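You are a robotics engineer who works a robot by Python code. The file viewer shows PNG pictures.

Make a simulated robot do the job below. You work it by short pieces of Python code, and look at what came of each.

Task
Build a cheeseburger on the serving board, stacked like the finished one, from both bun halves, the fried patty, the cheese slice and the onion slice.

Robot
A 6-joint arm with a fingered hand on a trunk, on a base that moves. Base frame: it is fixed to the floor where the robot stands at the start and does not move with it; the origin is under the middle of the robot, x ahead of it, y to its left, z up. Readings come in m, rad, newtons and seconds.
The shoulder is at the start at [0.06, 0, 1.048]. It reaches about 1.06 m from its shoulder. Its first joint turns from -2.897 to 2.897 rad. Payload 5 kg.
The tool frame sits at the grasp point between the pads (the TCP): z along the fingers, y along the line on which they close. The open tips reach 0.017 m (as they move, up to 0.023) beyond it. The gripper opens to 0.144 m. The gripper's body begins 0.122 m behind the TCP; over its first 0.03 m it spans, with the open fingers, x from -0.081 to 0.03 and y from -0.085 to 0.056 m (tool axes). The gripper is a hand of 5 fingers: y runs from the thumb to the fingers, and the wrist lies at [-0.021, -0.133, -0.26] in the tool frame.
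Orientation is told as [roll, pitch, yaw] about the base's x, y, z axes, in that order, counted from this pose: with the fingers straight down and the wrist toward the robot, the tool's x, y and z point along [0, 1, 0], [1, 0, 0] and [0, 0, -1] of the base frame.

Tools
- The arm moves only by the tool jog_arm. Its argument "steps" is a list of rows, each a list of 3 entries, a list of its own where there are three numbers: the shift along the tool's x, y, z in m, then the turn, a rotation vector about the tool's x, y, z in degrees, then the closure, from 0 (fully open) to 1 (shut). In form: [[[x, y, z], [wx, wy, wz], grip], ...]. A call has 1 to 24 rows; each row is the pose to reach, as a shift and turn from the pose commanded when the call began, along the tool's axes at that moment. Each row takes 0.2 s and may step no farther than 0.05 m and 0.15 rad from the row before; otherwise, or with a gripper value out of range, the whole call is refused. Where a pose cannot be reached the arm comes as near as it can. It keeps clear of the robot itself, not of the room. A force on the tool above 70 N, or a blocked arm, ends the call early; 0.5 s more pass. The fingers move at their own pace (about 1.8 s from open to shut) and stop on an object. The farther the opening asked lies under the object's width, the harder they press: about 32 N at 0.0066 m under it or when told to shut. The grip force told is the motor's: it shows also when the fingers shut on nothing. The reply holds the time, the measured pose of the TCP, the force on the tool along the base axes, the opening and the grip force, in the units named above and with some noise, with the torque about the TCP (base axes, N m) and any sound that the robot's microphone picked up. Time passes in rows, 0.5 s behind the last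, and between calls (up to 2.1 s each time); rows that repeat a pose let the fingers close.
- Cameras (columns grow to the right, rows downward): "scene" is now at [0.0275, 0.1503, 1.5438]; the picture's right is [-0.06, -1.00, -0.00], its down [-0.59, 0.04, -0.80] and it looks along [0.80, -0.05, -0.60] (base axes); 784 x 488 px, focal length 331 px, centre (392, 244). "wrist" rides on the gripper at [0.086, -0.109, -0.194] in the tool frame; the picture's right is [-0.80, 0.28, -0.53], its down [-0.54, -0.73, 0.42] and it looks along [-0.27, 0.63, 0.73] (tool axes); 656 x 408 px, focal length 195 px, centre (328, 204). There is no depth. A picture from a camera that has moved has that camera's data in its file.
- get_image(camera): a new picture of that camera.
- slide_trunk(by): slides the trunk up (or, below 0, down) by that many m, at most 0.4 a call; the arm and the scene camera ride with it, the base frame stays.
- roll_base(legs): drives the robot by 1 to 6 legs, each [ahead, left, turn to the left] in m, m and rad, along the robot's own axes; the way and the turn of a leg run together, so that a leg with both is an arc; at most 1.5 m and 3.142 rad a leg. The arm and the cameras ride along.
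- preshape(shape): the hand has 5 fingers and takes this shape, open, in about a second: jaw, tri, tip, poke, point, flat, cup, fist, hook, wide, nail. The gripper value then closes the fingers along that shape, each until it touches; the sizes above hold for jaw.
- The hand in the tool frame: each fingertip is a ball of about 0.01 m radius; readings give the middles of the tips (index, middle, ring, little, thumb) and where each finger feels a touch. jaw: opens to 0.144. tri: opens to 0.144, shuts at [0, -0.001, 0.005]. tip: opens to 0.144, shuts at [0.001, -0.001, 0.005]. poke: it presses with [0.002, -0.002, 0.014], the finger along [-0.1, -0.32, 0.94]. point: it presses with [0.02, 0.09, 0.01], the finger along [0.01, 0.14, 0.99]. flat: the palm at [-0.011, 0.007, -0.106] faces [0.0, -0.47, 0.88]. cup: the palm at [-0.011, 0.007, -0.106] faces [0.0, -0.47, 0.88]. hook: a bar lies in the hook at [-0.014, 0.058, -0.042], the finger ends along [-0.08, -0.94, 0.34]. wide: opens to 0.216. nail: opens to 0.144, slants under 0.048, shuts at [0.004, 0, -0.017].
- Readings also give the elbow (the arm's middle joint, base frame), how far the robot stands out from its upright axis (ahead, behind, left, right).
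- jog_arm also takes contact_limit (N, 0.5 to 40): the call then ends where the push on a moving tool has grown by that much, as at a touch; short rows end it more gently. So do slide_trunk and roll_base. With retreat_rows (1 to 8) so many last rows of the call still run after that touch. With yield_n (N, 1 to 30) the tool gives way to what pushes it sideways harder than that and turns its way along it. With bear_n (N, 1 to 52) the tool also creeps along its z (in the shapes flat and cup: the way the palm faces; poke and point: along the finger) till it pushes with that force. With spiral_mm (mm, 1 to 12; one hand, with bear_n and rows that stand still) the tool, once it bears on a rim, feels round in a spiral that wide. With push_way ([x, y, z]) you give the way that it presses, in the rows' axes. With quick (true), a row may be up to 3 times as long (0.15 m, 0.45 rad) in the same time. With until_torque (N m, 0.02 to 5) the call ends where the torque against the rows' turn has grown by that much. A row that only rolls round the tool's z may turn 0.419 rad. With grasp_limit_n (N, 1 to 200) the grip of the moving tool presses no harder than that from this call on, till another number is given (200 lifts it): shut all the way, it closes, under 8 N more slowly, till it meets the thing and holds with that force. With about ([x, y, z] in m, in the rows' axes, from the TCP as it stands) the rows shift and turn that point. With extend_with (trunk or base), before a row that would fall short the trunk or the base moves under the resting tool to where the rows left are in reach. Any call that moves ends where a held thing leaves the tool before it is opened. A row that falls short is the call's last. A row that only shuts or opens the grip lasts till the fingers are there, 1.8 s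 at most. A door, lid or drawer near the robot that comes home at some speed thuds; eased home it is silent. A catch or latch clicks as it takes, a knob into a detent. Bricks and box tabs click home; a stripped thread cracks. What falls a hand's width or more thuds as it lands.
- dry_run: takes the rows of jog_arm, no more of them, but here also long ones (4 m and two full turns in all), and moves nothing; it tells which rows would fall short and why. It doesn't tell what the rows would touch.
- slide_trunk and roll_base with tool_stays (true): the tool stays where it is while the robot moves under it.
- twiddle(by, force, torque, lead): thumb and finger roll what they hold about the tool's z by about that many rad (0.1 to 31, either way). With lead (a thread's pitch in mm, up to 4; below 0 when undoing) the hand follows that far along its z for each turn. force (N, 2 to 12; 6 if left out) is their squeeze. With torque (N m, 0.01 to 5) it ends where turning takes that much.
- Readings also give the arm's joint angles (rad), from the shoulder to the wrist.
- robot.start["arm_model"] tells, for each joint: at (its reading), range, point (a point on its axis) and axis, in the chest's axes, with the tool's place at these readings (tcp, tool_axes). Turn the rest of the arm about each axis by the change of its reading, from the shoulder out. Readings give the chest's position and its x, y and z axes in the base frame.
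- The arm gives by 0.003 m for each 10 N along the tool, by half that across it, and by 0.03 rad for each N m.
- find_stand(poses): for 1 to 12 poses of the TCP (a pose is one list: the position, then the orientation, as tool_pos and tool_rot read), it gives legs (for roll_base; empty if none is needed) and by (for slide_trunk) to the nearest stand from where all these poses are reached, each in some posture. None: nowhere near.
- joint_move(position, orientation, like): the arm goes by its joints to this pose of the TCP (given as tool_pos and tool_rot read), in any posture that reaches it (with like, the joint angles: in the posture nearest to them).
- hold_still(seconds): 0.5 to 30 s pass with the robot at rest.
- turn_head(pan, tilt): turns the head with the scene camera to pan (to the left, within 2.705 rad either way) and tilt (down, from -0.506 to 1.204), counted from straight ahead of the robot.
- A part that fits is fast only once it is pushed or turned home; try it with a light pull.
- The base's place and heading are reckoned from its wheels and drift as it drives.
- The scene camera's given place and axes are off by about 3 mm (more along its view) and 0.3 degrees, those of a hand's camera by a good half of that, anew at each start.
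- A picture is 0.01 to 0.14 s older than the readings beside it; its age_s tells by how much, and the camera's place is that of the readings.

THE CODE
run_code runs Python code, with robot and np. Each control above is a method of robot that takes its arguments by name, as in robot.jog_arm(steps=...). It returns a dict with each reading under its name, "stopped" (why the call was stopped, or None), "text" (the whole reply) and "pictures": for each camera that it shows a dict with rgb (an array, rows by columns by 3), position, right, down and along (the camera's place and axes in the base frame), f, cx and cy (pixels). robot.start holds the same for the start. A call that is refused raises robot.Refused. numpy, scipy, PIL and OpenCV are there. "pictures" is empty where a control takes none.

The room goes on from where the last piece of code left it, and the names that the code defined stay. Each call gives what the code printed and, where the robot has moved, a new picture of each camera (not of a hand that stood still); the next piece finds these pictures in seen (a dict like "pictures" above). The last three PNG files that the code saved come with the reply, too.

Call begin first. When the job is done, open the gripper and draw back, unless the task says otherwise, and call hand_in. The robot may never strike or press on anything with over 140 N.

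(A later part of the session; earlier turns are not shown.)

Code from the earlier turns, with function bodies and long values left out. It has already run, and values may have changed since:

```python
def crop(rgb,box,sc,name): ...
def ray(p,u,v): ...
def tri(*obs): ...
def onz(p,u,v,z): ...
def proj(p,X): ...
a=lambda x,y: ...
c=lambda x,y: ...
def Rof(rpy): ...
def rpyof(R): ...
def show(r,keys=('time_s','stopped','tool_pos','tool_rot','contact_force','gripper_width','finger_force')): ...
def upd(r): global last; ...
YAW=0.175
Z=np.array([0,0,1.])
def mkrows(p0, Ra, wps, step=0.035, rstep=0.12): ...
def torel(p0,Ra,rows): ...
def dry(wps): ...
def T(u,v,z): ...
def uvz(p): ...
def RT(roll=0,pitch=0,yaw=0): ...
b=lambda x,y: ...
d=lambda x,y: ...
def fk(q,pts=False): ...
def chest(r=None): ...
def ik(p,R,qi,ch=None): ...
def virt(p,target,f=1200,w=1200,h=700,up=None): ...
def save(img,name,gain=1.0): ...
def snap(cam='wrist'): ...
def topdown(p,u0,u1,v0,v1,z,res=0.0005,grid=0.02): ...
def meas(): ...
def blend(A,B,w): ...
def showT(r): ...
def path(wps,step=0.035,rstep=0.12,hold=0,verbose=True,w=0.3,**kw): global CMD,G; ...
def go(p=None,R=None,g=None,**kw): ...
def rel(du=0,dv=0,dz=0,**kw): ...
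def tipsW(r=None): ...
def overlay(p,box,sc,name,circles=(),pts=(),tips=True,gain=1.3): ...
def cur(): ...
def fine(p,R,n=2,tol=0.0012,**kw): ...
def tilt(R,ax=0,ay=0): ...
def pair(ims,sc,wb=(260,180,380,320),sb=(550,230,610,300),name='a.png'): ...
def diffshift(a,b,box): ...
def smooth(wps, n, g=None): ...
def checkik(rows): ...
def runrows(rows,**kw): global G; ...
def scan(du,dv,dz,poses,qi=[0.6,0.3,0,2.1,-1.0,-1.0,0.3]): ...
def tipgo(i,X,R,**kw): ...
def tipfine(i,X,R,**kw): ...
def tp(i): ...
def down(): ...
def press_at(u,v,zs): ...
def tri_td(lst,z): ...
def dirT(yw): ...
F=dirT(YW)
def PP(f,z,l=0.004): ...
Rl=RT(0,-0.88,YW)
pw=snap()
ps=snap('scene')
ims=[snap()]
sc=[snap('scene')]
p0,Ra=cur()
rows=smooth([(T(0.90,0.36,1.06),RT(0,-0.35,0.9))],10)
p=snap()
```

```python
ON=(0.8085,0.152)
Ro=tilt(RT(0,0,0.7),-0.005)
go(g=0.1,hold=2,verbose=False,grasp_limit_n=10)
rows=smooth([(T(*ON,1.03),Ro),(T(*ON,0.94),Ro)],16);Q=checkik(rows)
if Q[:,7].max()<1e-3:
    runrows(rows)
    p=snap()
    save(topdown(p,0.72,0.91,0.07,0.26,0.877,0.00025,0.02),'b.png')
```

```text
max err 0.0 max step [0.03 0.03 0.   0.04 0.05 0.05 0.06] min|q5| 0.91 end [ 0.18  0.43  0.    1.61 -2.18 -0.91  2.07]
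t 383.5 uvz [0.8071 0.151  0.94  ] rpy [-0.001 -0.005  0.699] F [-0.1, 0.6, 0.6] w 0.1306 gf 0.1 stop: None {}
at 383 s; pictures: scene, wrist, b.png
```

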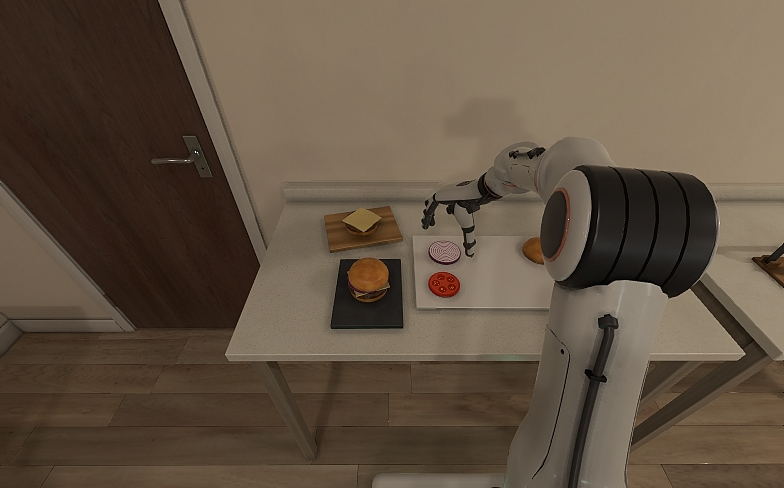

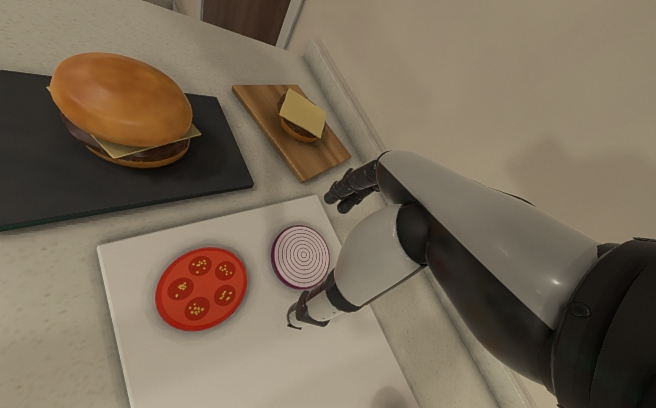

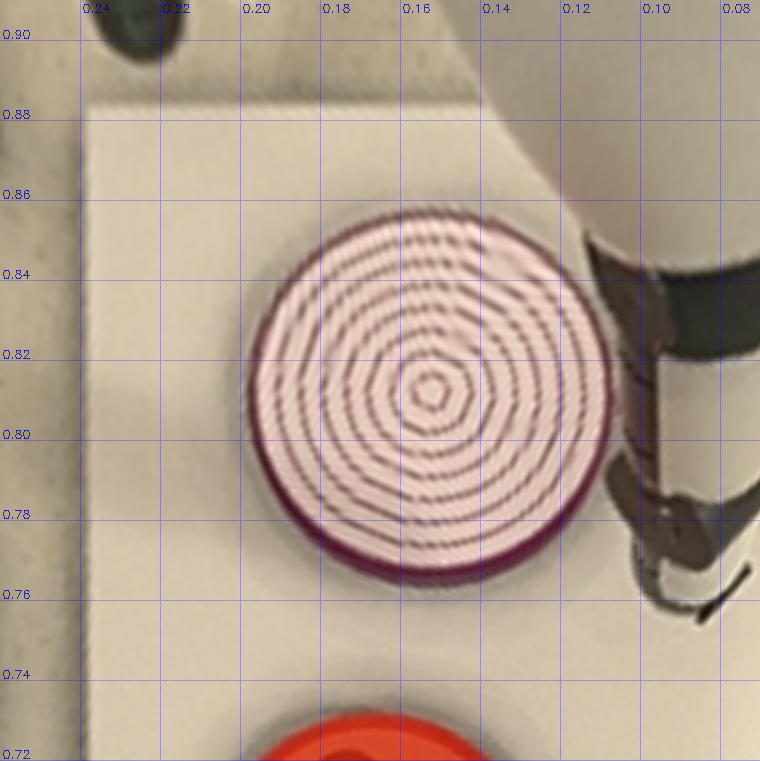

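```python
ON=(0.811,0.1522)
go(T(*ON,0.899),Ro,g=0.27,step=0.008,hold=2)
fine(T(*ON,0.894),Ro,step=0.003)
r=go(T(*ON,0.878),Ro,step=0.0012,contact_limit=2.5);print(r['fingertips'])
ims=[snap()];sc=[snap('scene')]
r=go(g=0.45,hold=9,grasp_limit_n=4);print(r['fingertips'])
for i in range(2):
    r=upd(robot.hold_still(seconds=1.5));showT(r);print(r['mean force'],r['fingertips'][0],r['fingertips'][1],r['fingertips'][4])
ims.append(snap());sc.append(snap('scene'))
pair(ims,sc,sb=(415,215,475,275))
```

```text
t 385.3 uvz [0.8127 0.152  0.9   ] rpy [-0.001 -0.005  0.699] F [0.6, 0.3, -0.7] w 0.1054 gf 0.2 stop: None {}
t 386.7 uvz [0.811  0.1518 0.8947] rpy [-0.001 -0.005  0.699] F [-0.2, -0.1, 0.4] w 0.1058 gf 0.1 stop: None {}
t 389.2 uvz [0.8106 0.1514 0.886 ] rpy [ 0.007 -0.01   0.699] F [-0.2, 0.4, 1.3] w 0.1058 gf 0.1 stop: stopped in row 10: the force on the tool changed by as much as was asked; the commanded pose now lies on the row's line, as far along as the tool got {'touch': [None, [-0.0183, 0.063, 0.0168], None, None, None]}
[[0.0121, 0.0618, 0.0058], [-0.0129, 0.0636, 0.0046], [-0.0352, -0.0105, -0.0784], [-0.0516, -0.0116, -0.0883], [-0.0008, -0.0646, 0.0042]]
t 391.7 uvz [0.8104 0.153  0.8874] rpy [ 0.007 -0.009  0.699] F [0.7, -0.2, 1.1] w 0.0841 gf 4.0 stop: None {'touch': [[0.0104, 0.0436, 0.0089], [-0.0127, 0.0455, 0.0114], None, None, [0.0011, -0.0462, 0.0087]]}
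[[0.0115, 0.0517, 0.0059], [-0.0117, 0.0516, 0.0055], [-0.0358, -0.0078, -0.0879], [-0.0518, -0.0098, -0.0975], [0.0003, -0.0529, 0.004]]
t 393.2 uvz [0.8104 0.153  0.8874] rpy [ 0.007 -0.009  0.699] F [0.3, 0.4, 1.1] w 0.0841 gf 4.0 stop: None {'touch': [[0.01, 0.0441, 0.0097], [-0.0112, 0.046, 0.0112], None, None, [0.001, -0.0462, 0.0092]]}
[0.28, 0.31, 1.13] [0.0115, 0.0517, 0.0059] [-0.0117, 0.0516, 0.0055] [0.0003, -0.0529, 0.004]
t 394.7 uvz [0.8104 0.153  0.8874] rpy [ 0.007 -0.009  0.699] F [-0.1, 0.2, 1.2] w 0.0841 gf 3.9 stop: None {'touch': [[0.0106, 0.0435, 0.0093], [-0.0118, 0.0465, 0.011], None, None, [0.0009, -0.0461, 0.0088]]}
[0.08, 0.12, 1.16] [0.0115, 0.0517, 0.0059] [-0.0117, 0.0516, 0.0055] [0.0003, -0.0529, 0.004]
at 395 s; pictures: scene, wrist, a.png
```

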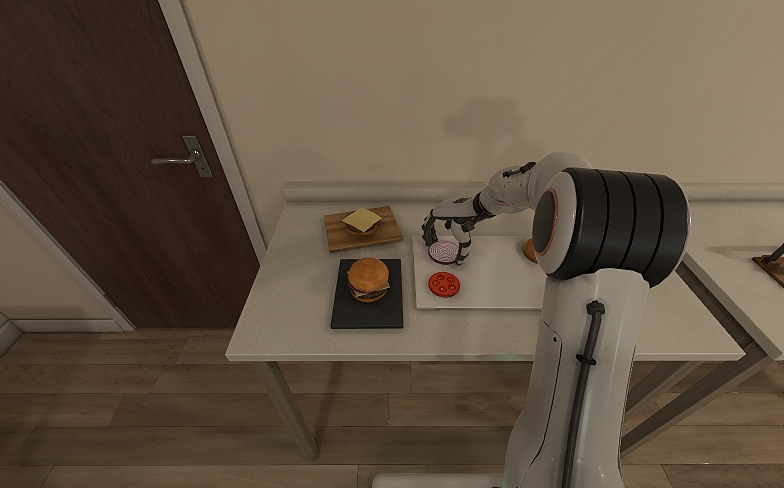

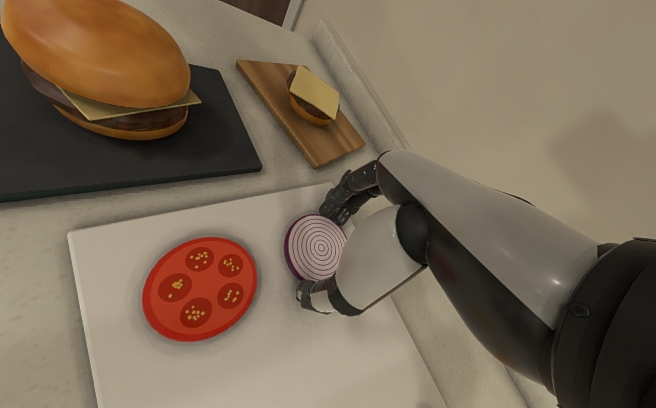

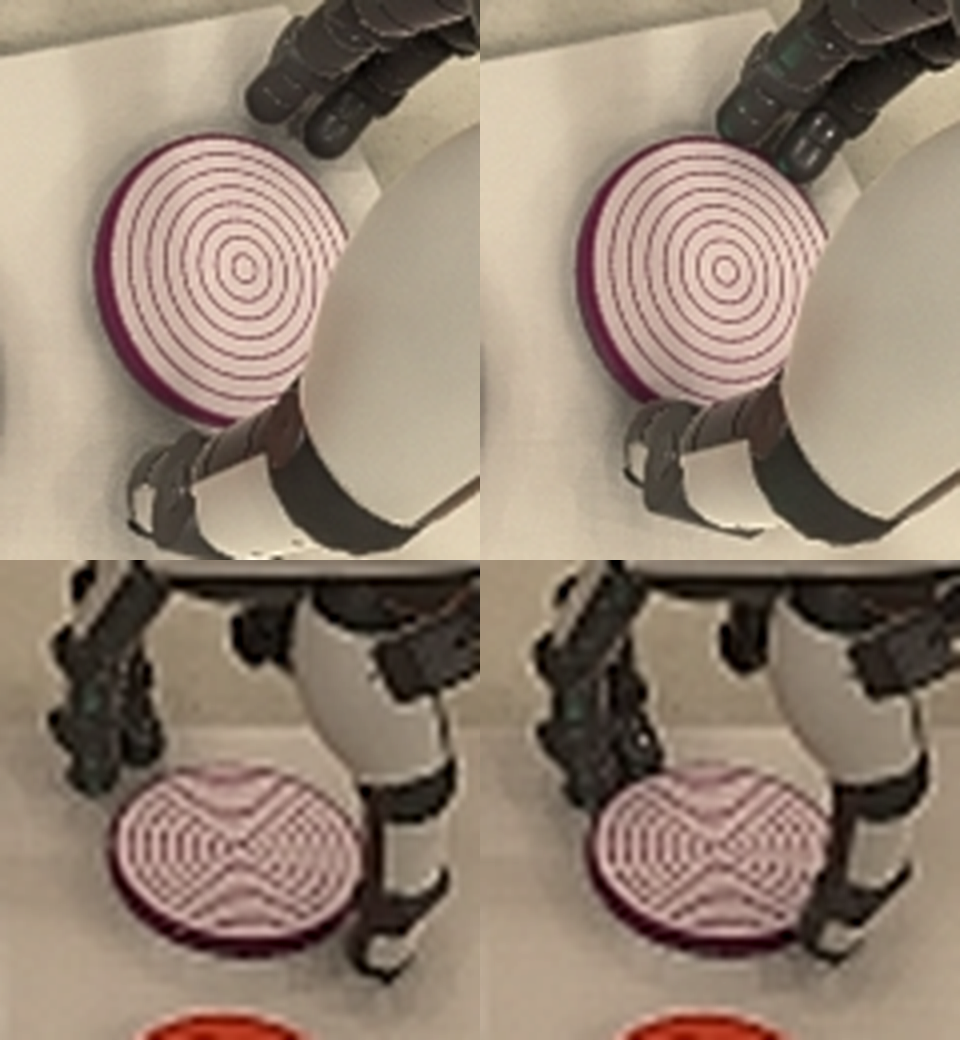

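```python
r=rel(dz=0.007,step=0.002)
ims=[snap()];sc=[snap('scene')]
r=upd(robot.hold_still(seconds=4));showT(r);print(r['mean force'])
ims.append(snap());sc.append(snap('scene'))
pair(ims,sc,sb=(415,215,475,275))
```

```text
t 396.0 uvz [0.8118 0.1531 0.8939] rpy [ 0.007 -0.009  0.699] F [-0.3, 0.2, 0.8] w 0.0742 gf 0.0 stop: None {'touch': [None, None, None, None, [0.0005, -0.0446, 0.014]]}
t 400.0 uvz [0.8118 0.1532 0.8937] rpy [ 0.007 -0.009  0.699] F [0.3, 0.6, 0.6] w 0.0793 gf 0.1 stop: None {}
[0.09, -0.05, -0.01]
at 400 s; pictures: scene, wrist, a.png
```

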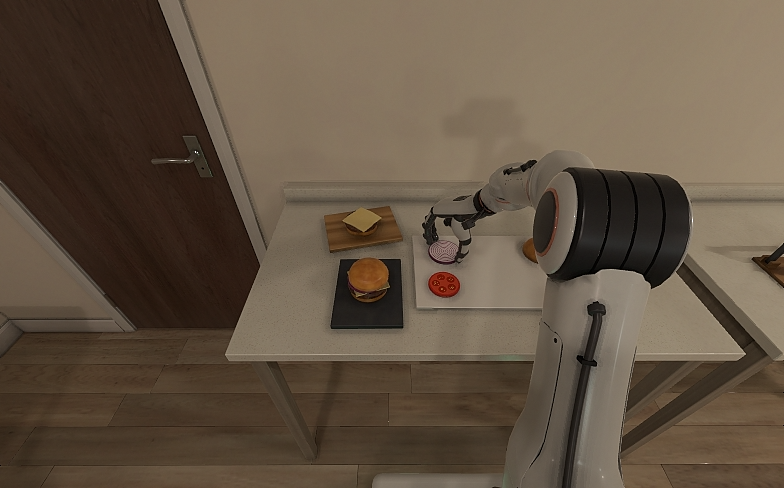

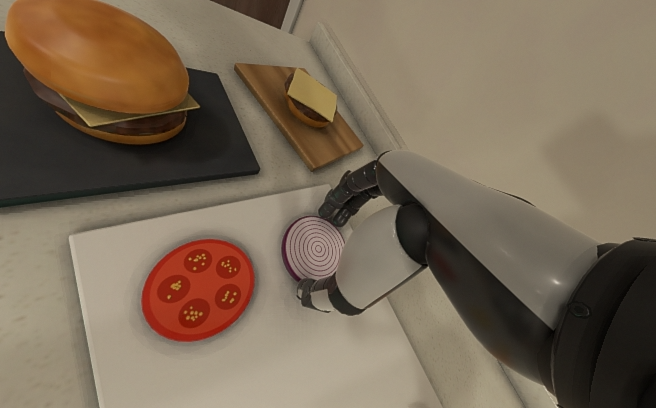

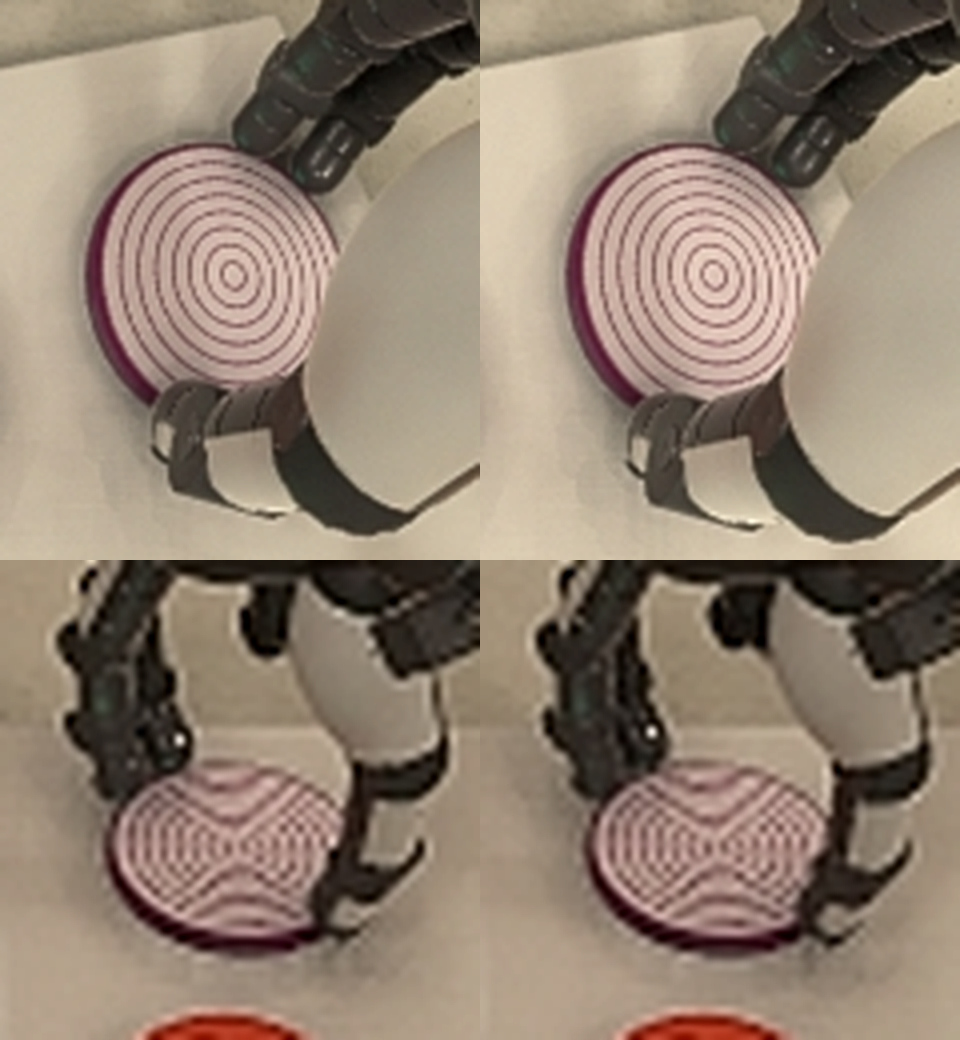

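```python
go(g=0.27,hold=2,verbose=False,grasp_limit_n=10)
p=snap();c_=onz(p,*(np.array([260+713/4,180+0])*0+proj(p,T(*ON,0.878))),0.878)
save(topdown(p,0.74,0.93,0.09,0.30,0.8785,0.00025,0.02),'b.png')
fine(T(*ON,0.8885),Ro,step=0.002)
r=go(g=0.39,hold=4,grasp_limit_n=2)
OC=(0.871,0.213)
Ro2=tilt(RT(0,0,0.5),-0.005)
r=go(T(*OC,0.8885),Ro2,step=0.004,rstep=0.012,contact_limit=5)
p=snap()
overlay(p,(230,140,400,330),5,'a.png',[(*OC,0.8785,0.045)]);
```

```text
t 402.4 uvz [0.8106 0.1534 0.889 ] rpy [-0.003 -0.001  0.696] F [0.3, -0.2, -0.9] w 0.1065 gf 0.2 stop: None {}
t 404.4 uvz [0.8107 0.1534 0.889 ] rpy [-0.003 -0.003  0.699] F [0.1, -0.9, 0.3] w 0.089 gf 0.0 stop: None {}
t 409.3 uvz [0.8727 0.2132 0.8886] rpy [ 0.002 -0.002  0.504] F [0.3, 0.4, -0.7] w 0.089 gf 0.0 stop: None {}
at 409 s; pictures: scene, wrist, b.png, a.png
```

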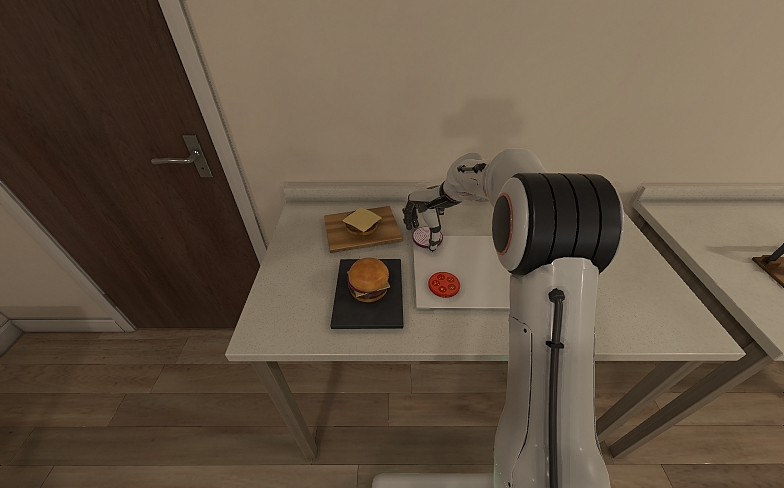

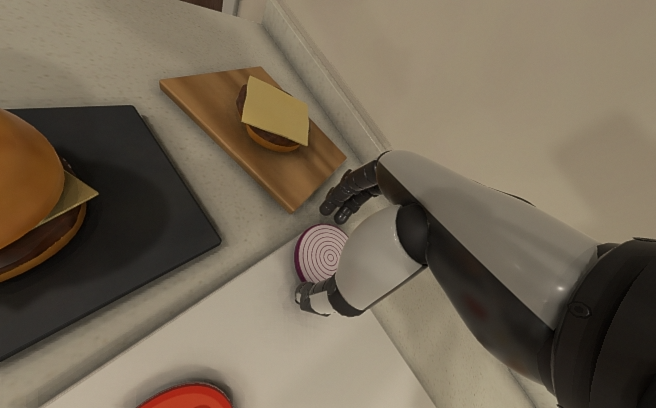

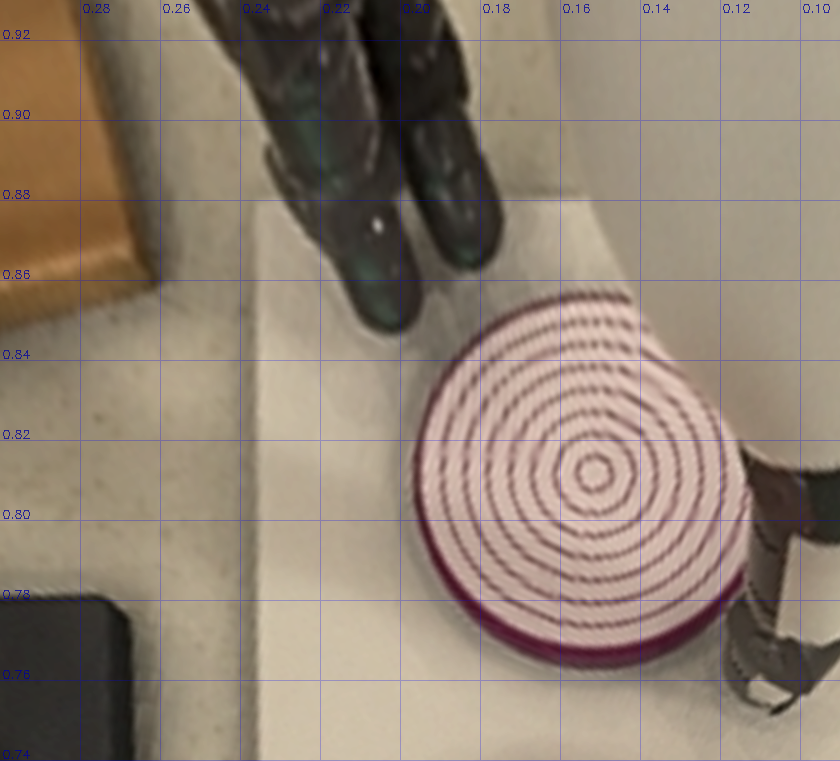

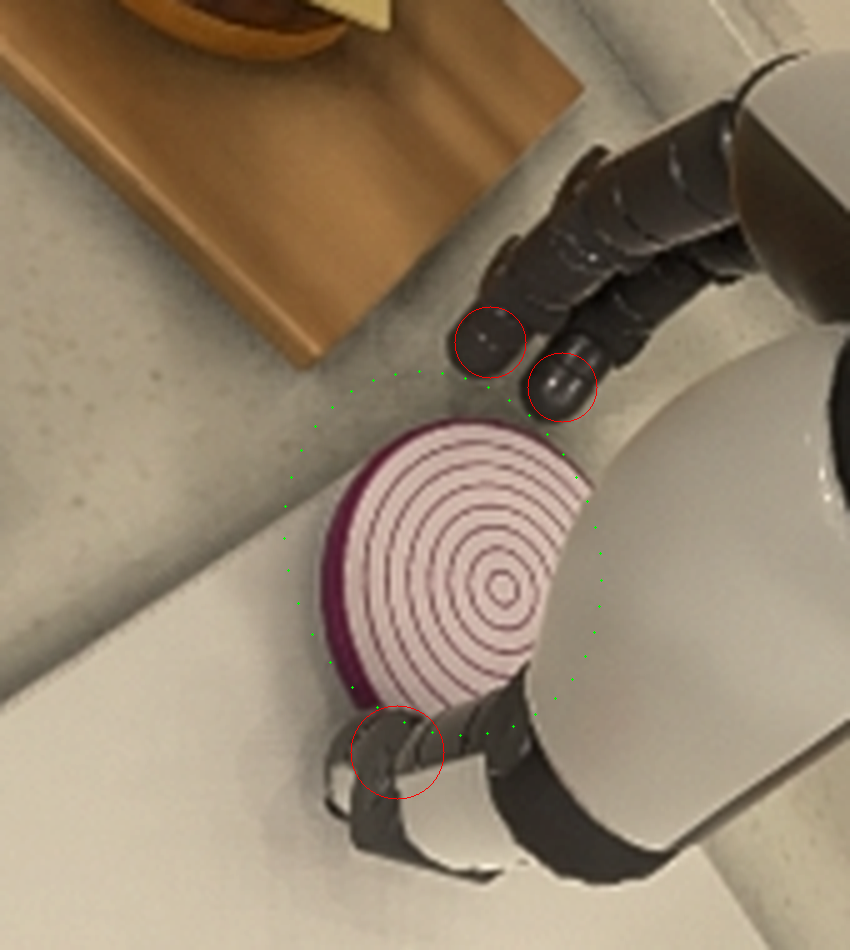

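```python
print(uvz(onz(p,230+503/5,140+588/5,0.8785)))
p0,Ra=cur();go(p0-Ra[:,1]*0.003+Z*0.004,Ra,step=0.002,verbose=False)
rel(dz=0.03,step=0.008,verbose=False)
rows=smooth([(T(0.85,0.20,1.02),RT(0,0,0.5)),(T(0.76,0.08,1.14),RT(0,0,0.4))],12);checkik(rows);runrows(rows)
q,e=ik(T(0.76,0.08,1.14),RT(0,0,0.0),[0.2,0.1,0,1.5,0.0,1.1,-0.5]);print(q,e)
r=upd(robot.joint_move(position=T(0.76,0.08,1.14).tolist(),orientation=[0,0,YAW],like=q.tolist()));showT(r);print(r['joint angles'])
Ro3=tilt(RT(0,0,-0.8),-0.005)
go(g=0.25,hold=1,verbose=False,grasp_limit_n=10)
rows=smooth([(T(0.86,0.19,1.03),Ro3),(T(0.86,0.19,0.95),Ro3)],14);Q=checkik(rows)
if Q[:,7].max()<1e-3:
    runrows(rows)
    p=snap()
    save(topdown(p,0.78,0.95,0.11,0.30,0.8785,0.00025,0.02),'b.png')
    save(topdown(p,0.78,0.95,0.11,0.30,0.8695,0.00025,0.02),'a.png')
```

```text
[0.8744 0.1964 0.8785]
max err 0.0 max step [0.04 0.06 0.   0.03 0.02 0.07 0.06] min|q5| 0.71 end [ 0.28  0.15  0.    1.49 -2.36 -1.19  2.64]
t 414.2 uvz [0.7588 0.0792 1.1401] rpy [ 0.001 -0.006  0.399] F [0.6, 0.3, -0.1] w 0.0885 gf 0.1 stop: None {}
[ 0.1885  0.0681  0.      1.595  -0.1161  0.987  -0.5061] 1.0320919795343618e-11
t 420.1 uvz [0.7593 0.0809 1.1418] rpy [-0.001  0.004 -0.001] F [-0.5, -0.4, -0.2] w 0.0885 gf 0.2 stop: None {}
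[0.187, 0.068, 0.0, 1.59, -0.122, 0.995, -0.506]
max err 0.0 max step [0.06 0.09 0.   0.08 0.15 0.1  0.23] min|q5| 0.92 end [-0.2   0.53  0.    1.44 -0.99  1.07  1.09]
t 424.2 uvz [0.8618 0.1913 0.9493] rpy [-0.004 -0.007 -0.796] F [-0.5, 0.1, 0.2] w 0.1086 gf 0.1 stop: None {}
at 424 s; pictures: scene, wrist, b.png, a.png
```

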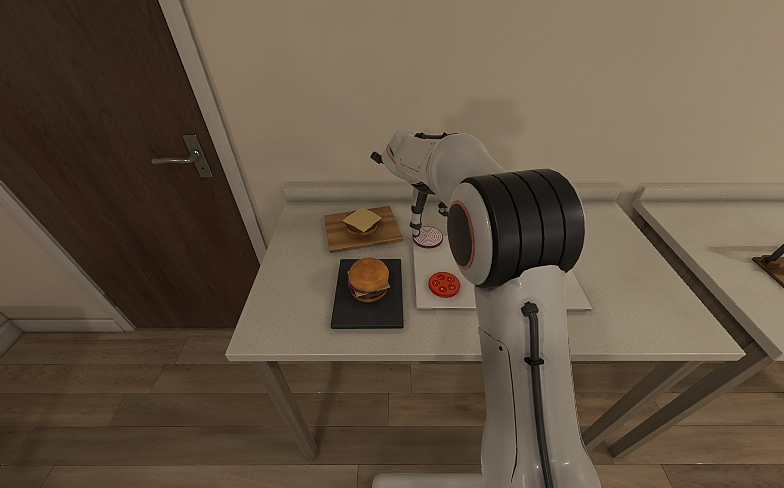

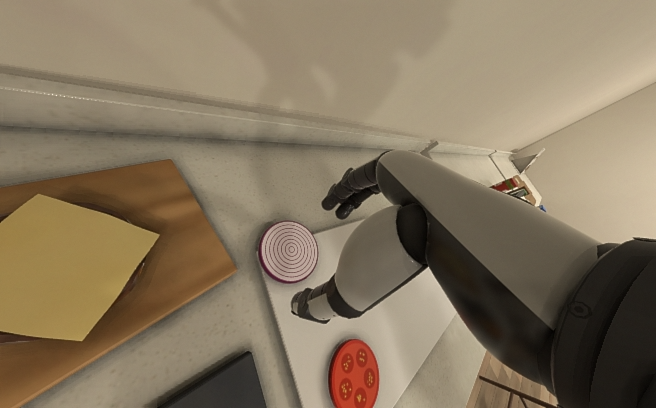

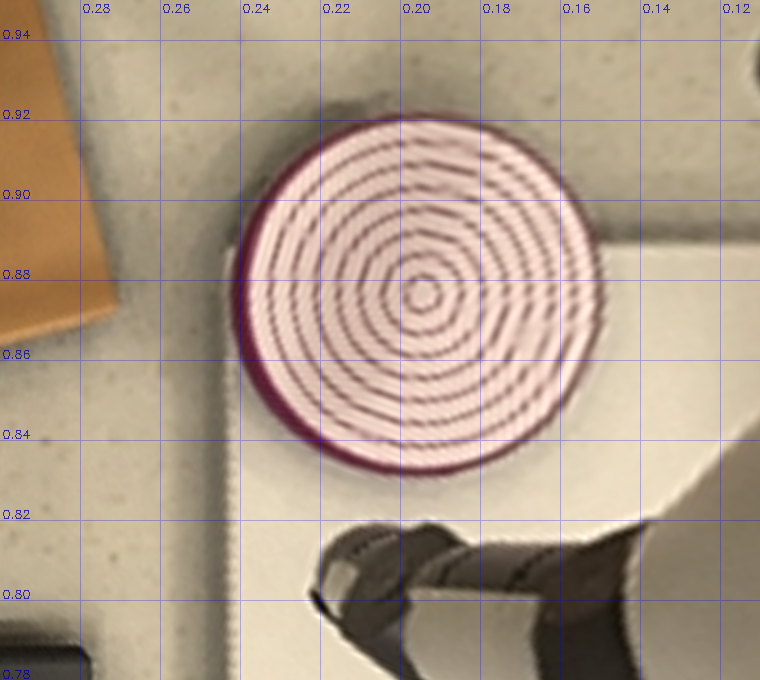

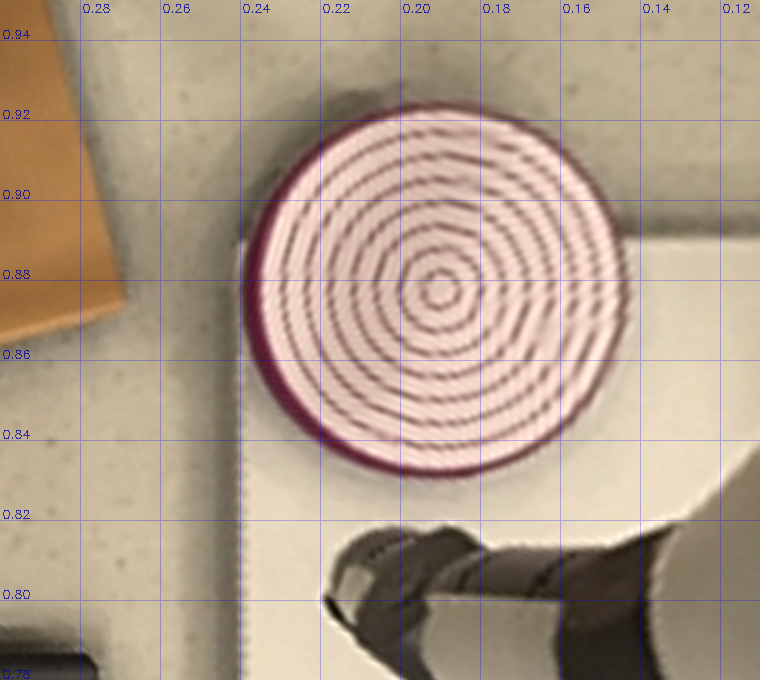

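```python
O1=(0.8765,0.1945)
Ro3=tilt(RT(0,0,-0.88),0.0)
go(T(*O1,0.93),Ro3,step=0.01,verbose=False)
go(T(*O1,0.896),Ro3,step=0.008,verbose=False)
fine(T(*O1,0.894),Ro3,step=0.003)
r=go(T(*O1,0.880),Ro3,step=0.0012,contact_limit=2.5)
go(T(*O1,0.8875),Ro3,step=0.001)
r=go(g=0.43,hold=9,grasp_limit_n=2)
r=upd(robot.hold_still(seconds=1.5));showT(r)
ims=[snap()];sc=[snap('scene')]
if r['gripper_width']<0.088:
    r=go(T(0.875,0.212,0.8875),Ro3,step=0.002,contact_limit=5)
ims.append(snap());sc.append(snap('scene'))
pair(ims,sc,sb=(398,200,458,260))
print(np.array([uvz(x) for x in tipsW()]))
```

```text
t 427.6 uvz [0.8783 0.1941 0.8943] rpy [-0.001 -0.001 -0.879] F [-0.3, -0.2, 1.1] w 0.1086 gf 0.1 stop: None {}
t 430.5 uvz [0.8745 0.1944 0.8842] rpy [ 0.     0.001 -0.881] F [0.4, -1.0, 2.1] w 0.1088 gf 0.1 stop: stopped in row 12: the force on the tool changed by as much as was asked; the commanded pose now lies on the row's line, as far along as the tool got {'touch': [None, None, None, None, [-0.0016, -0.0639, 0.014]]}
t 431.8 uvz [0.8763 0.1967 0.885 ] rpy [-0.002 -0.001 -0.879] F [-0.4, 0.0, 0.7] w 0.1089 gf 0.0 stop: None {}
t 434.5 uvz [0.8762 0.1966 0.8855] rpy [-0.002 -0.001 -0.879] F [0.6, -0.4, 0.7] w 0.0854 gf 1.1 stop: None {'touch': [[0.0107, 0.0429, 0.0071], [-0.0112, 0.0433, 0.0079], None, None, [0.0001, -0.0474, 0.0094]]}
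t 436.0 uvz [0.8762 0.1966 0.8855] rpy [-0.002 -0.001 -0.879] F [-0.4, 0.1, 0.4] w 0.0854 gf 1.8 stop: None {'touch': [[0.0107, 0.043, 0.0087], [-0.0109, 0.0425, 0.0079], None, None, [-0.0003, -0.0479, 0.0088]]}
t 438.0 uvz [0.8747 0.2113 0.889 ] rpy [-0.002 -0.001 -0.879] F [0.1, 0.1, 1.5] w 0.0835 gf 2.1 stop: None {'touch': [[0.0112, 0.0431, 0.0098], [-0.0122, 0.0429, 0.0104], None, None, [-0.0019, -0.0451, 0.0098]]}
[[0.9161 0.1795 0.8827]
 [0.8971 0.1637 0.884 ]
 [0.8418 0.1959 0.9728]
 [0.8275 0.1862 0.9808]
 [0.8398 0.252  0.8846]]
at 438 s; pictures: scene, wrist, a.png
```

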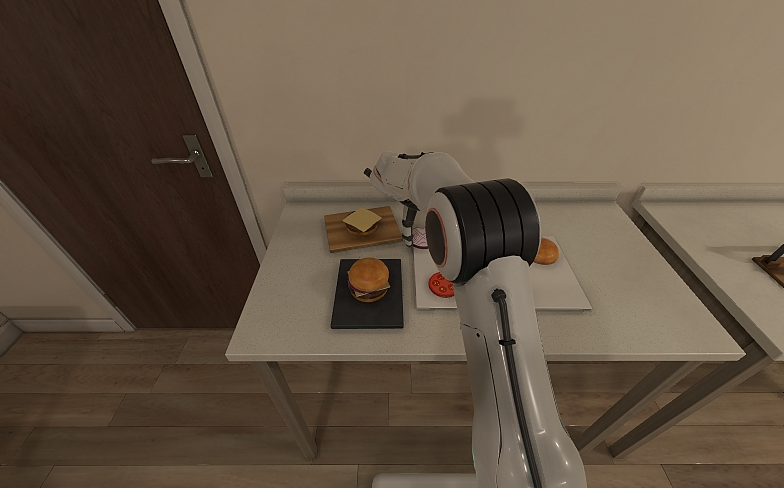

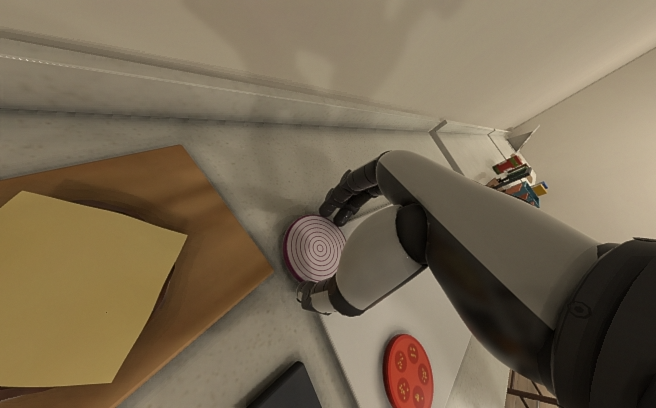

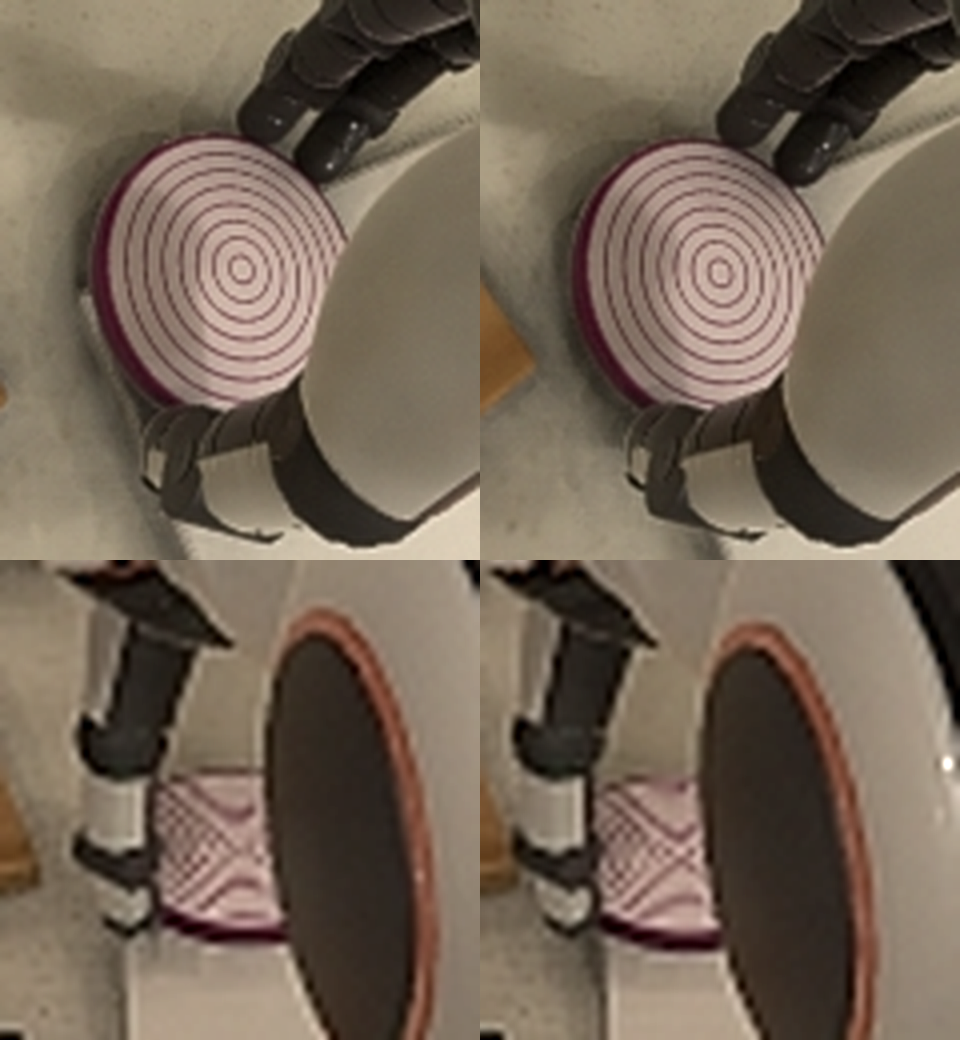

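```python
go(g=0.28,hold=2,grasp_limit_n=10)
p=snap()
def onion_c(p,z=0.8785):
    # centre of the ring pattern via pink-face ellipse
    return None
save(topdown(p,0.80,0.95,0.13,0.30,0.8785,0.00025,0.01),'b.png')
O2=(0.875,0.2115)
Ro3=tilt(RT(0,0,-0.81),0.0)
go(T(*O2,0.887),Ro3,step=0.002,rstep=0.03)
r=go(T(*O2,0.8785),Ro3,step=0.0012,contact_limit=2.5)
print(np.array([uvz(x) for x in tipsW()]))
```

```text
t 439.5 uvz [0.8746 0.2115 0.8888] rpy [-0.002 -0.001 -0.879] F [-0.1, 0.5, 0.3] w 0.1034 gf 0.2 stop: None {}
t 440.4 uvz [0.8751 0.2104 0.8877] rpy [ 0.003  0.002 -0.813] F [1.0, 1.1, 0.0] w 0.1034 gf 0.1 stop: None {}
t 442.4 uvz [0.8757 0.2131 0.8771] rpy [ 0.003  0.002 -0.813] F [1.1, -0.3, -0.2] w 0.1034 gf 0.1 stop: None {}
[[0.9274 0.1764 0.8712]
 [0.9077 0.1597 0.8717]
 [0.8435 0.1957 0.956 ]
 [0.83   0.1862 0.9653]
 [0.8324 0.2597 0.8734]]
at 442 s; pictures: scene, wrist, b.png
```

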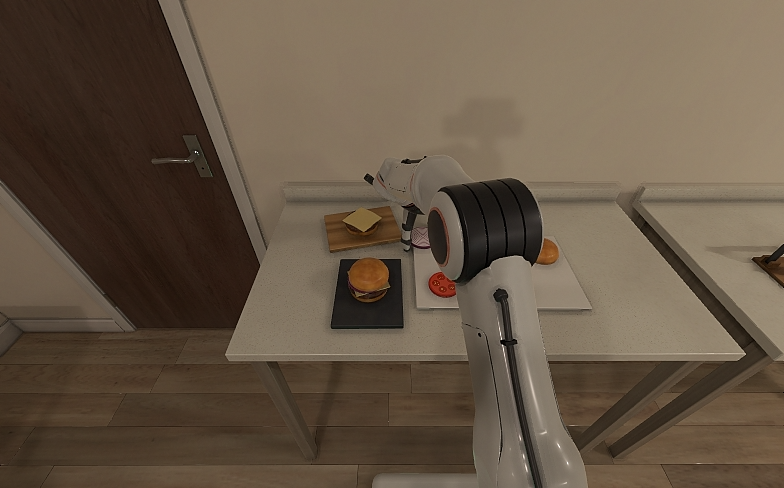

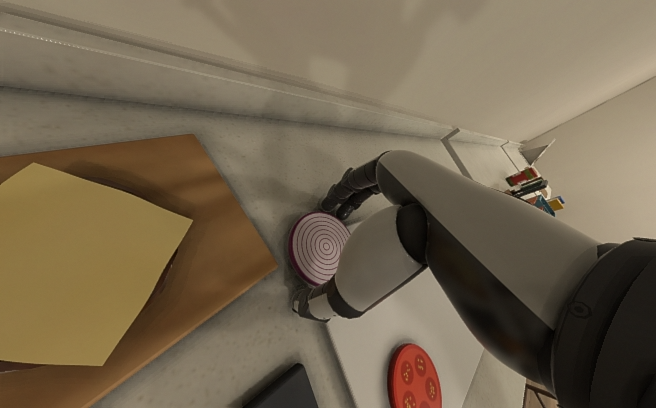

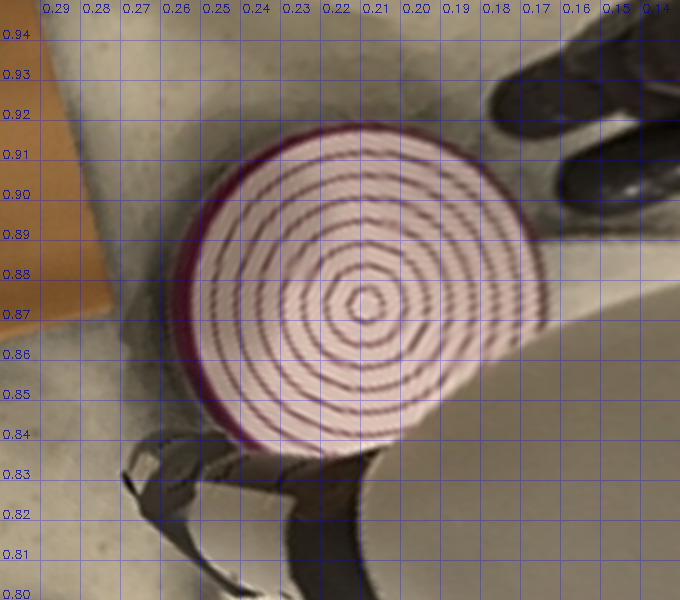

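```python
fine(T(0.8745,0.210,0.8782),Ro3,step=0.002)
r=go(g=0.45,hold=9,grasp_limit_n=4)
r=upd(robot.hold_still(seconds=1));showT(r);print(r['fingertips'])
ims=[snap()]
r=rel(dz=0.016,step=0.003)
r=upd(robot.hold_still(seconds=2.5));showT(r);print(r['mean force'])
ims.append(snap())
save(np.hstack([overlay(q_,(260,180,380,330),5,None,tips=False) for q_ in ims]),'a.png')
p=ims[1];p0,Ra=meas()
save(topdown(p,0.80,0.95,0.13,0.30,p0[2]+0.0003,0.00025,0.01),'b.png');print(uvz(p0))
```

```text
t 444.2 uvz [0.8741 0.2109 0.8784] rpy [ 0.001  0.004 -0.817] F [0.0, -0.4, 0.1] w 0.1034 gf 0.0 stop: None {}
t 447.1 uvz [0.8742 0.2109 0.8785] rpy [ 0.001  0.003 -0.817] F [0.3, 0.6, -0.6] w 0.0864 gf 4.1 stop: None {'touch': [[0.0128, 0.0436, 0.0059], [-0.0108, 0.0442, 0.0063], None, None, [0.0008, -0.0459, 0.0066]]}
t 448.1 uvz [0.8742 0.2109 0.8785] rpy [ 0.001  0.003 -0.815] F [0.2, -0.7, -0.4] w 0.0864 gf 4.4 stop: None {'touch': [[0.0119, 0.0439, 0.0059], [-0.0111, 0.0441, 0.0067], None, None, [0.0009, -0.0459, 0.0063]]}
[[0.0134, 0.0528, 0.0062], [-0.0133, 0.053, 0.0065], [-0.0367, -0.0076, -0.0895], [-0.0523, -0.0087, -0.0963], [0.0001, -0.0551, 0.0035]]
t 449.6 uvz [0.8719 0.2096 0.8931] rpy [ 0.001  0.003 -0.815] F [-0.1, 0.0, -0.4] w 0.0864 gf 3.6 stop: None {'touch': [[0.0125, 0.0442, 0.0057], [-0.0104, 0.0443, 0.0062], None, None, [0.0009, -0.0461, 0.0057]]}
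t 452.1 uvz [0.872  0.2097 0.8929] rpy [ 0.001  0.004 -0.815] F [-0.1, 0.9, -0.4] w 0.0864 gf 4.1 stop: None {'touch': [[0.0124, 0.044, 0.0059], [-0.0109, 0.0439, 0.006], None, None, [0.0016, -0.0461, 0.0056]]}
[0.03, -0.05, -0.64]
[0.872  0.2097 0.8929]
at 452 s; pictures: scene, wrist, a.png, b.png
```

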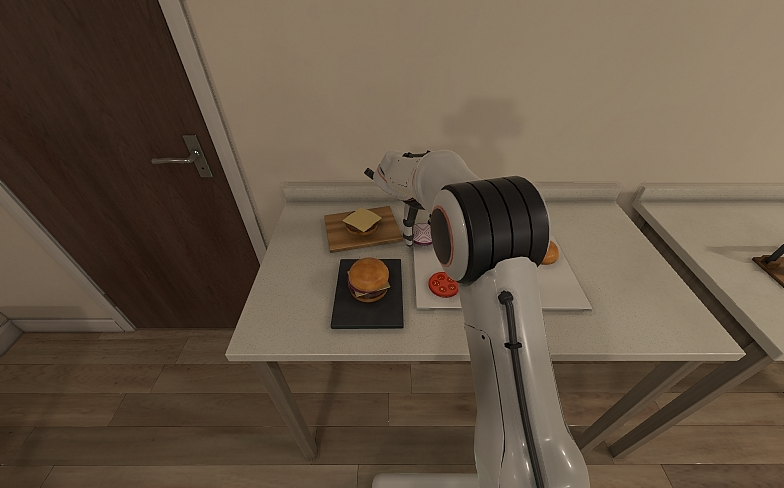

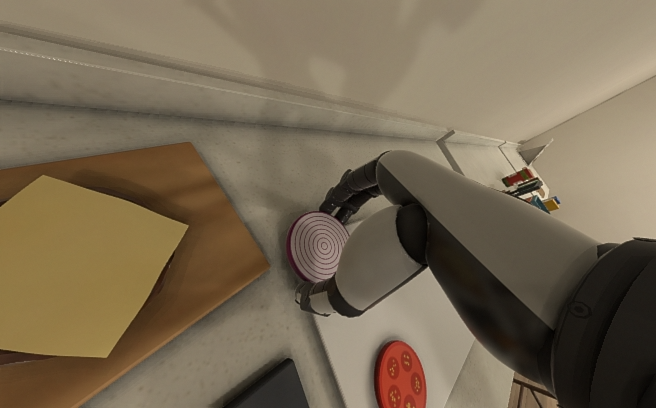

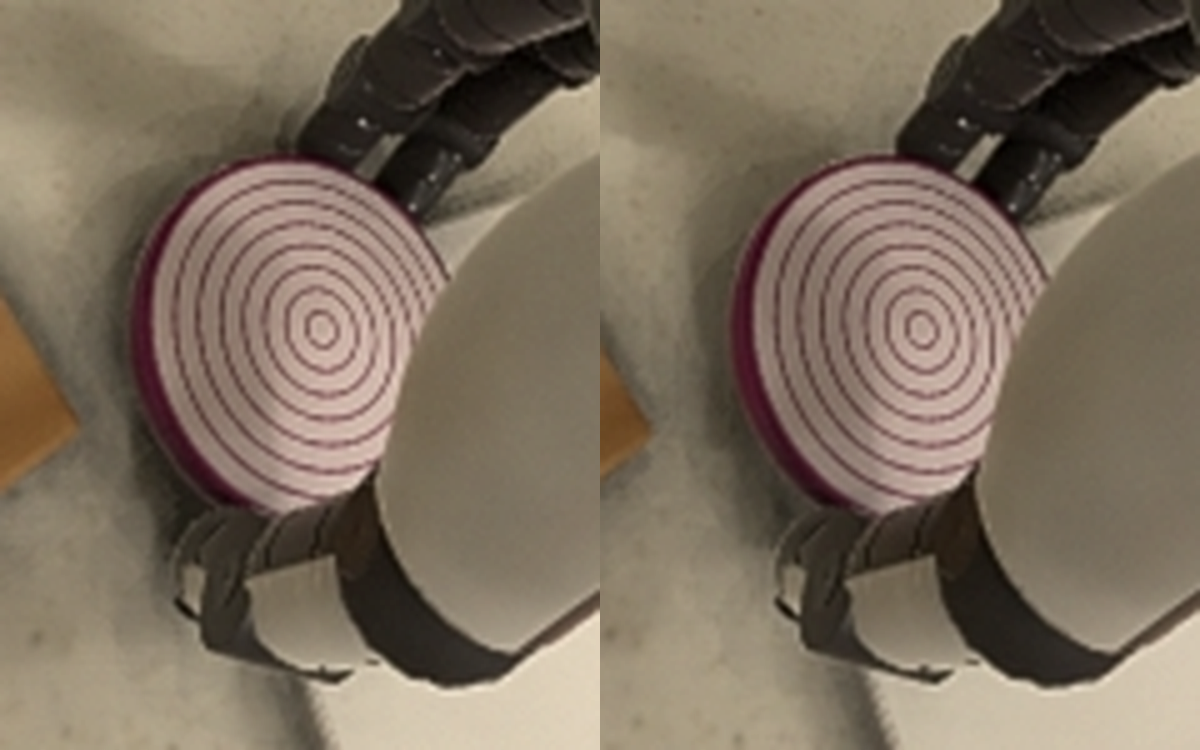

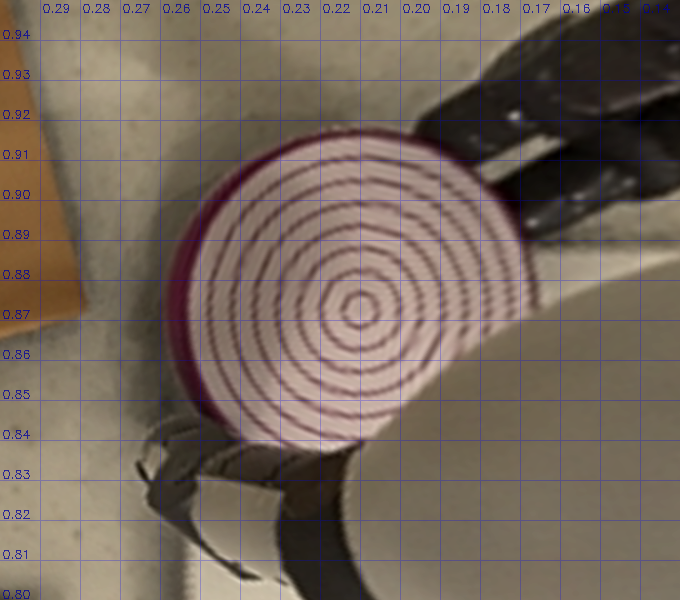

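```python
Ro4=RT(0,0,-0.62)
rel(dz=0.06,step=0.012)
rows=smooth([(T(0.885,0.28,0.96),Ro4)],8);checkik(rows);runrows(rows)
p=snap()
save(topdown(p,0.83,1.01,0.30,0.48,0.910,0.00025,0.02),'b.png')
rows=smooth([(T(0.918,0.393,0.95),Ro4)],8);Q=checkik(rows)
```

```text
t 454.1 uvz [0.874  0.2098 0.9532] rpy [ 0.001  0.004 -0.815] F [0.7, 0.3, -0.9] w 0.086 gf 4.0 stop: None {'touch': [[0.0111, 0.0437, 0.0054], [-0.0111, 0.0444, 0.006], None, None, [0.0023, -0.0459, 0.006]]}
max err 0.0 max step [0.01 0.01 0.   0.01 0.01 0.01 0.02] min|q5| 1.09 end [-0.3   0.61  0.    1.29 -0.94  1.09  0.95]
t 456.0 uvz [0.8869 0.2784 0.9614] rpy [ 0.001  0.002 -0.62 ] F [-0.3, -0.6, -0.9] w 0.086 gf 3.9 stop: None {'touch': [[0.0109, 0.0445, 0.006], [-0.0114, 0.044, 0.0061], None, None, [0.0004, -0.0455, 0.0065]]}
max err 0.0 max step [0.03 0.05 0.   0.08 0.01 0.05 0.01] min|q5| 1.1 end [-0.44  0.88  0.    0.87 -1.    1.33  0.89]
at 456 s; pictures: scene, wrist, b.png
```

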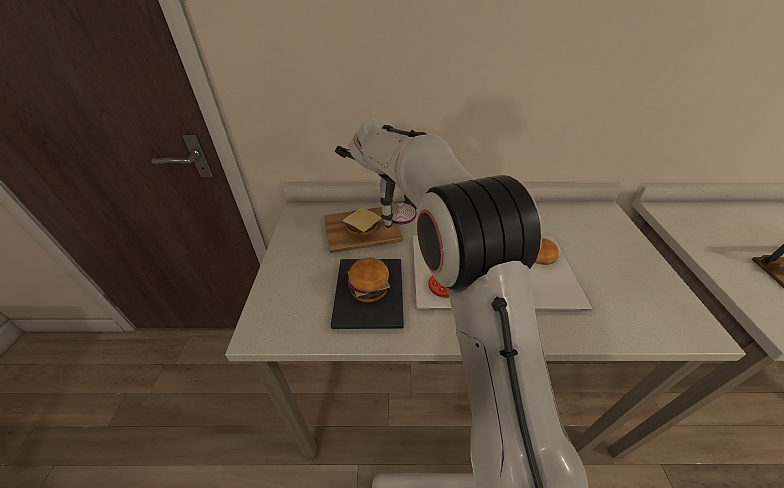

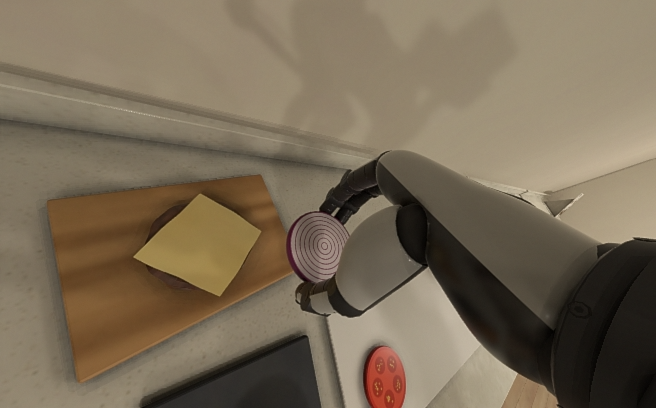

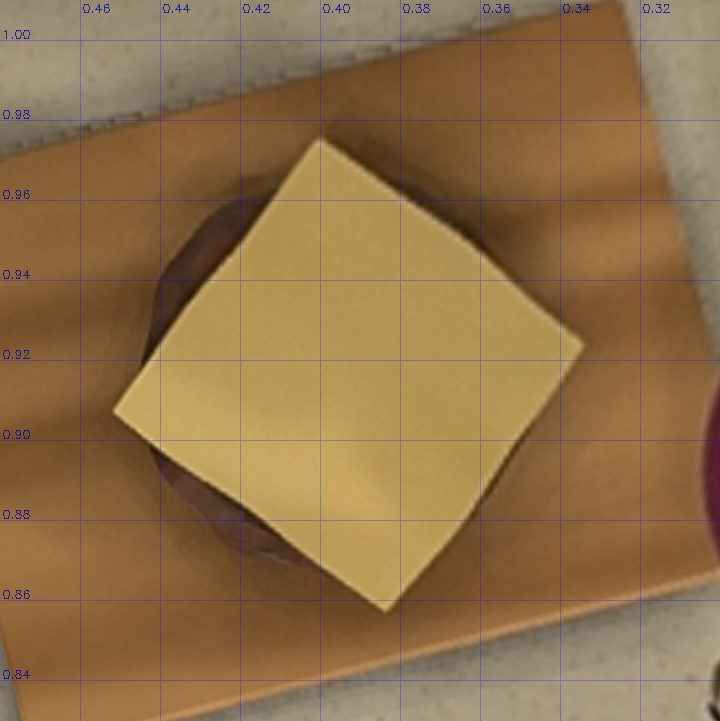

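```python
SC=(0.9175,0.3935)
runrows(smooth([(T(*SC,0.95),Ro4)],8))
go(T(*SC,0.933),Ro4,step=0.005,verbose=False)
fine(T(*SC,0.930),Ro4,step=0.003)
for zt in (0.925,0.9225,0.9205,0.919):
    go(T(*SC,zt),Ro4,step=0.0012,verbose=False)
    r=upd(robot.hold_still(seconds=2));print(uvz(meas()[0]),r['mean force'],r['gripper_width'])
    if r['mean force'][2]>-0.25:break
p=snap()
overlay(p,(240,170,400,340),6,'a.png',tips=False);
crop(snap('scene')['rgb'],(325,180,405,255),12,'b.png')
```

```text
t 458.1 uvz [0.916  0.3968 0.9483] rpy [ 0.004 -0.005 -0.615] F [0.5, -0.3, -0.8] w 0.086 gf 3.6 stop: None {'touch': [[0.0109, 0.0436, 0.0058], [-0.0112, 0.0435, 0.0061], None, None, [0.0008, -0.046, 0.0061]]}
t 460.5 uvz [0.9186 0.3934 0.9292] rpy [ 0.    -0.001 -0.623] F [0.3, 0.0, -0.3] w 0.086 gf 4.2 stop: None {'touch': [[0.0106, 0.0435, 0.0058], [-0.0107, 0.0441, 0.0059], None, None, [0.0027, -0.0462, 0.0062]]}
[0.9171 0.3921 0.9258] [-0.04, -0.31, -0.52] 0.086
[0.9173 0.3948 0.9238] [-0.15, -0.01, -0.46] 0.086
[0.9181 0.3927 0.9204] [0.08, 0.49, 1.77] 0.086
at 469 s; pictures: scene, wrist, a.png, b.png
```

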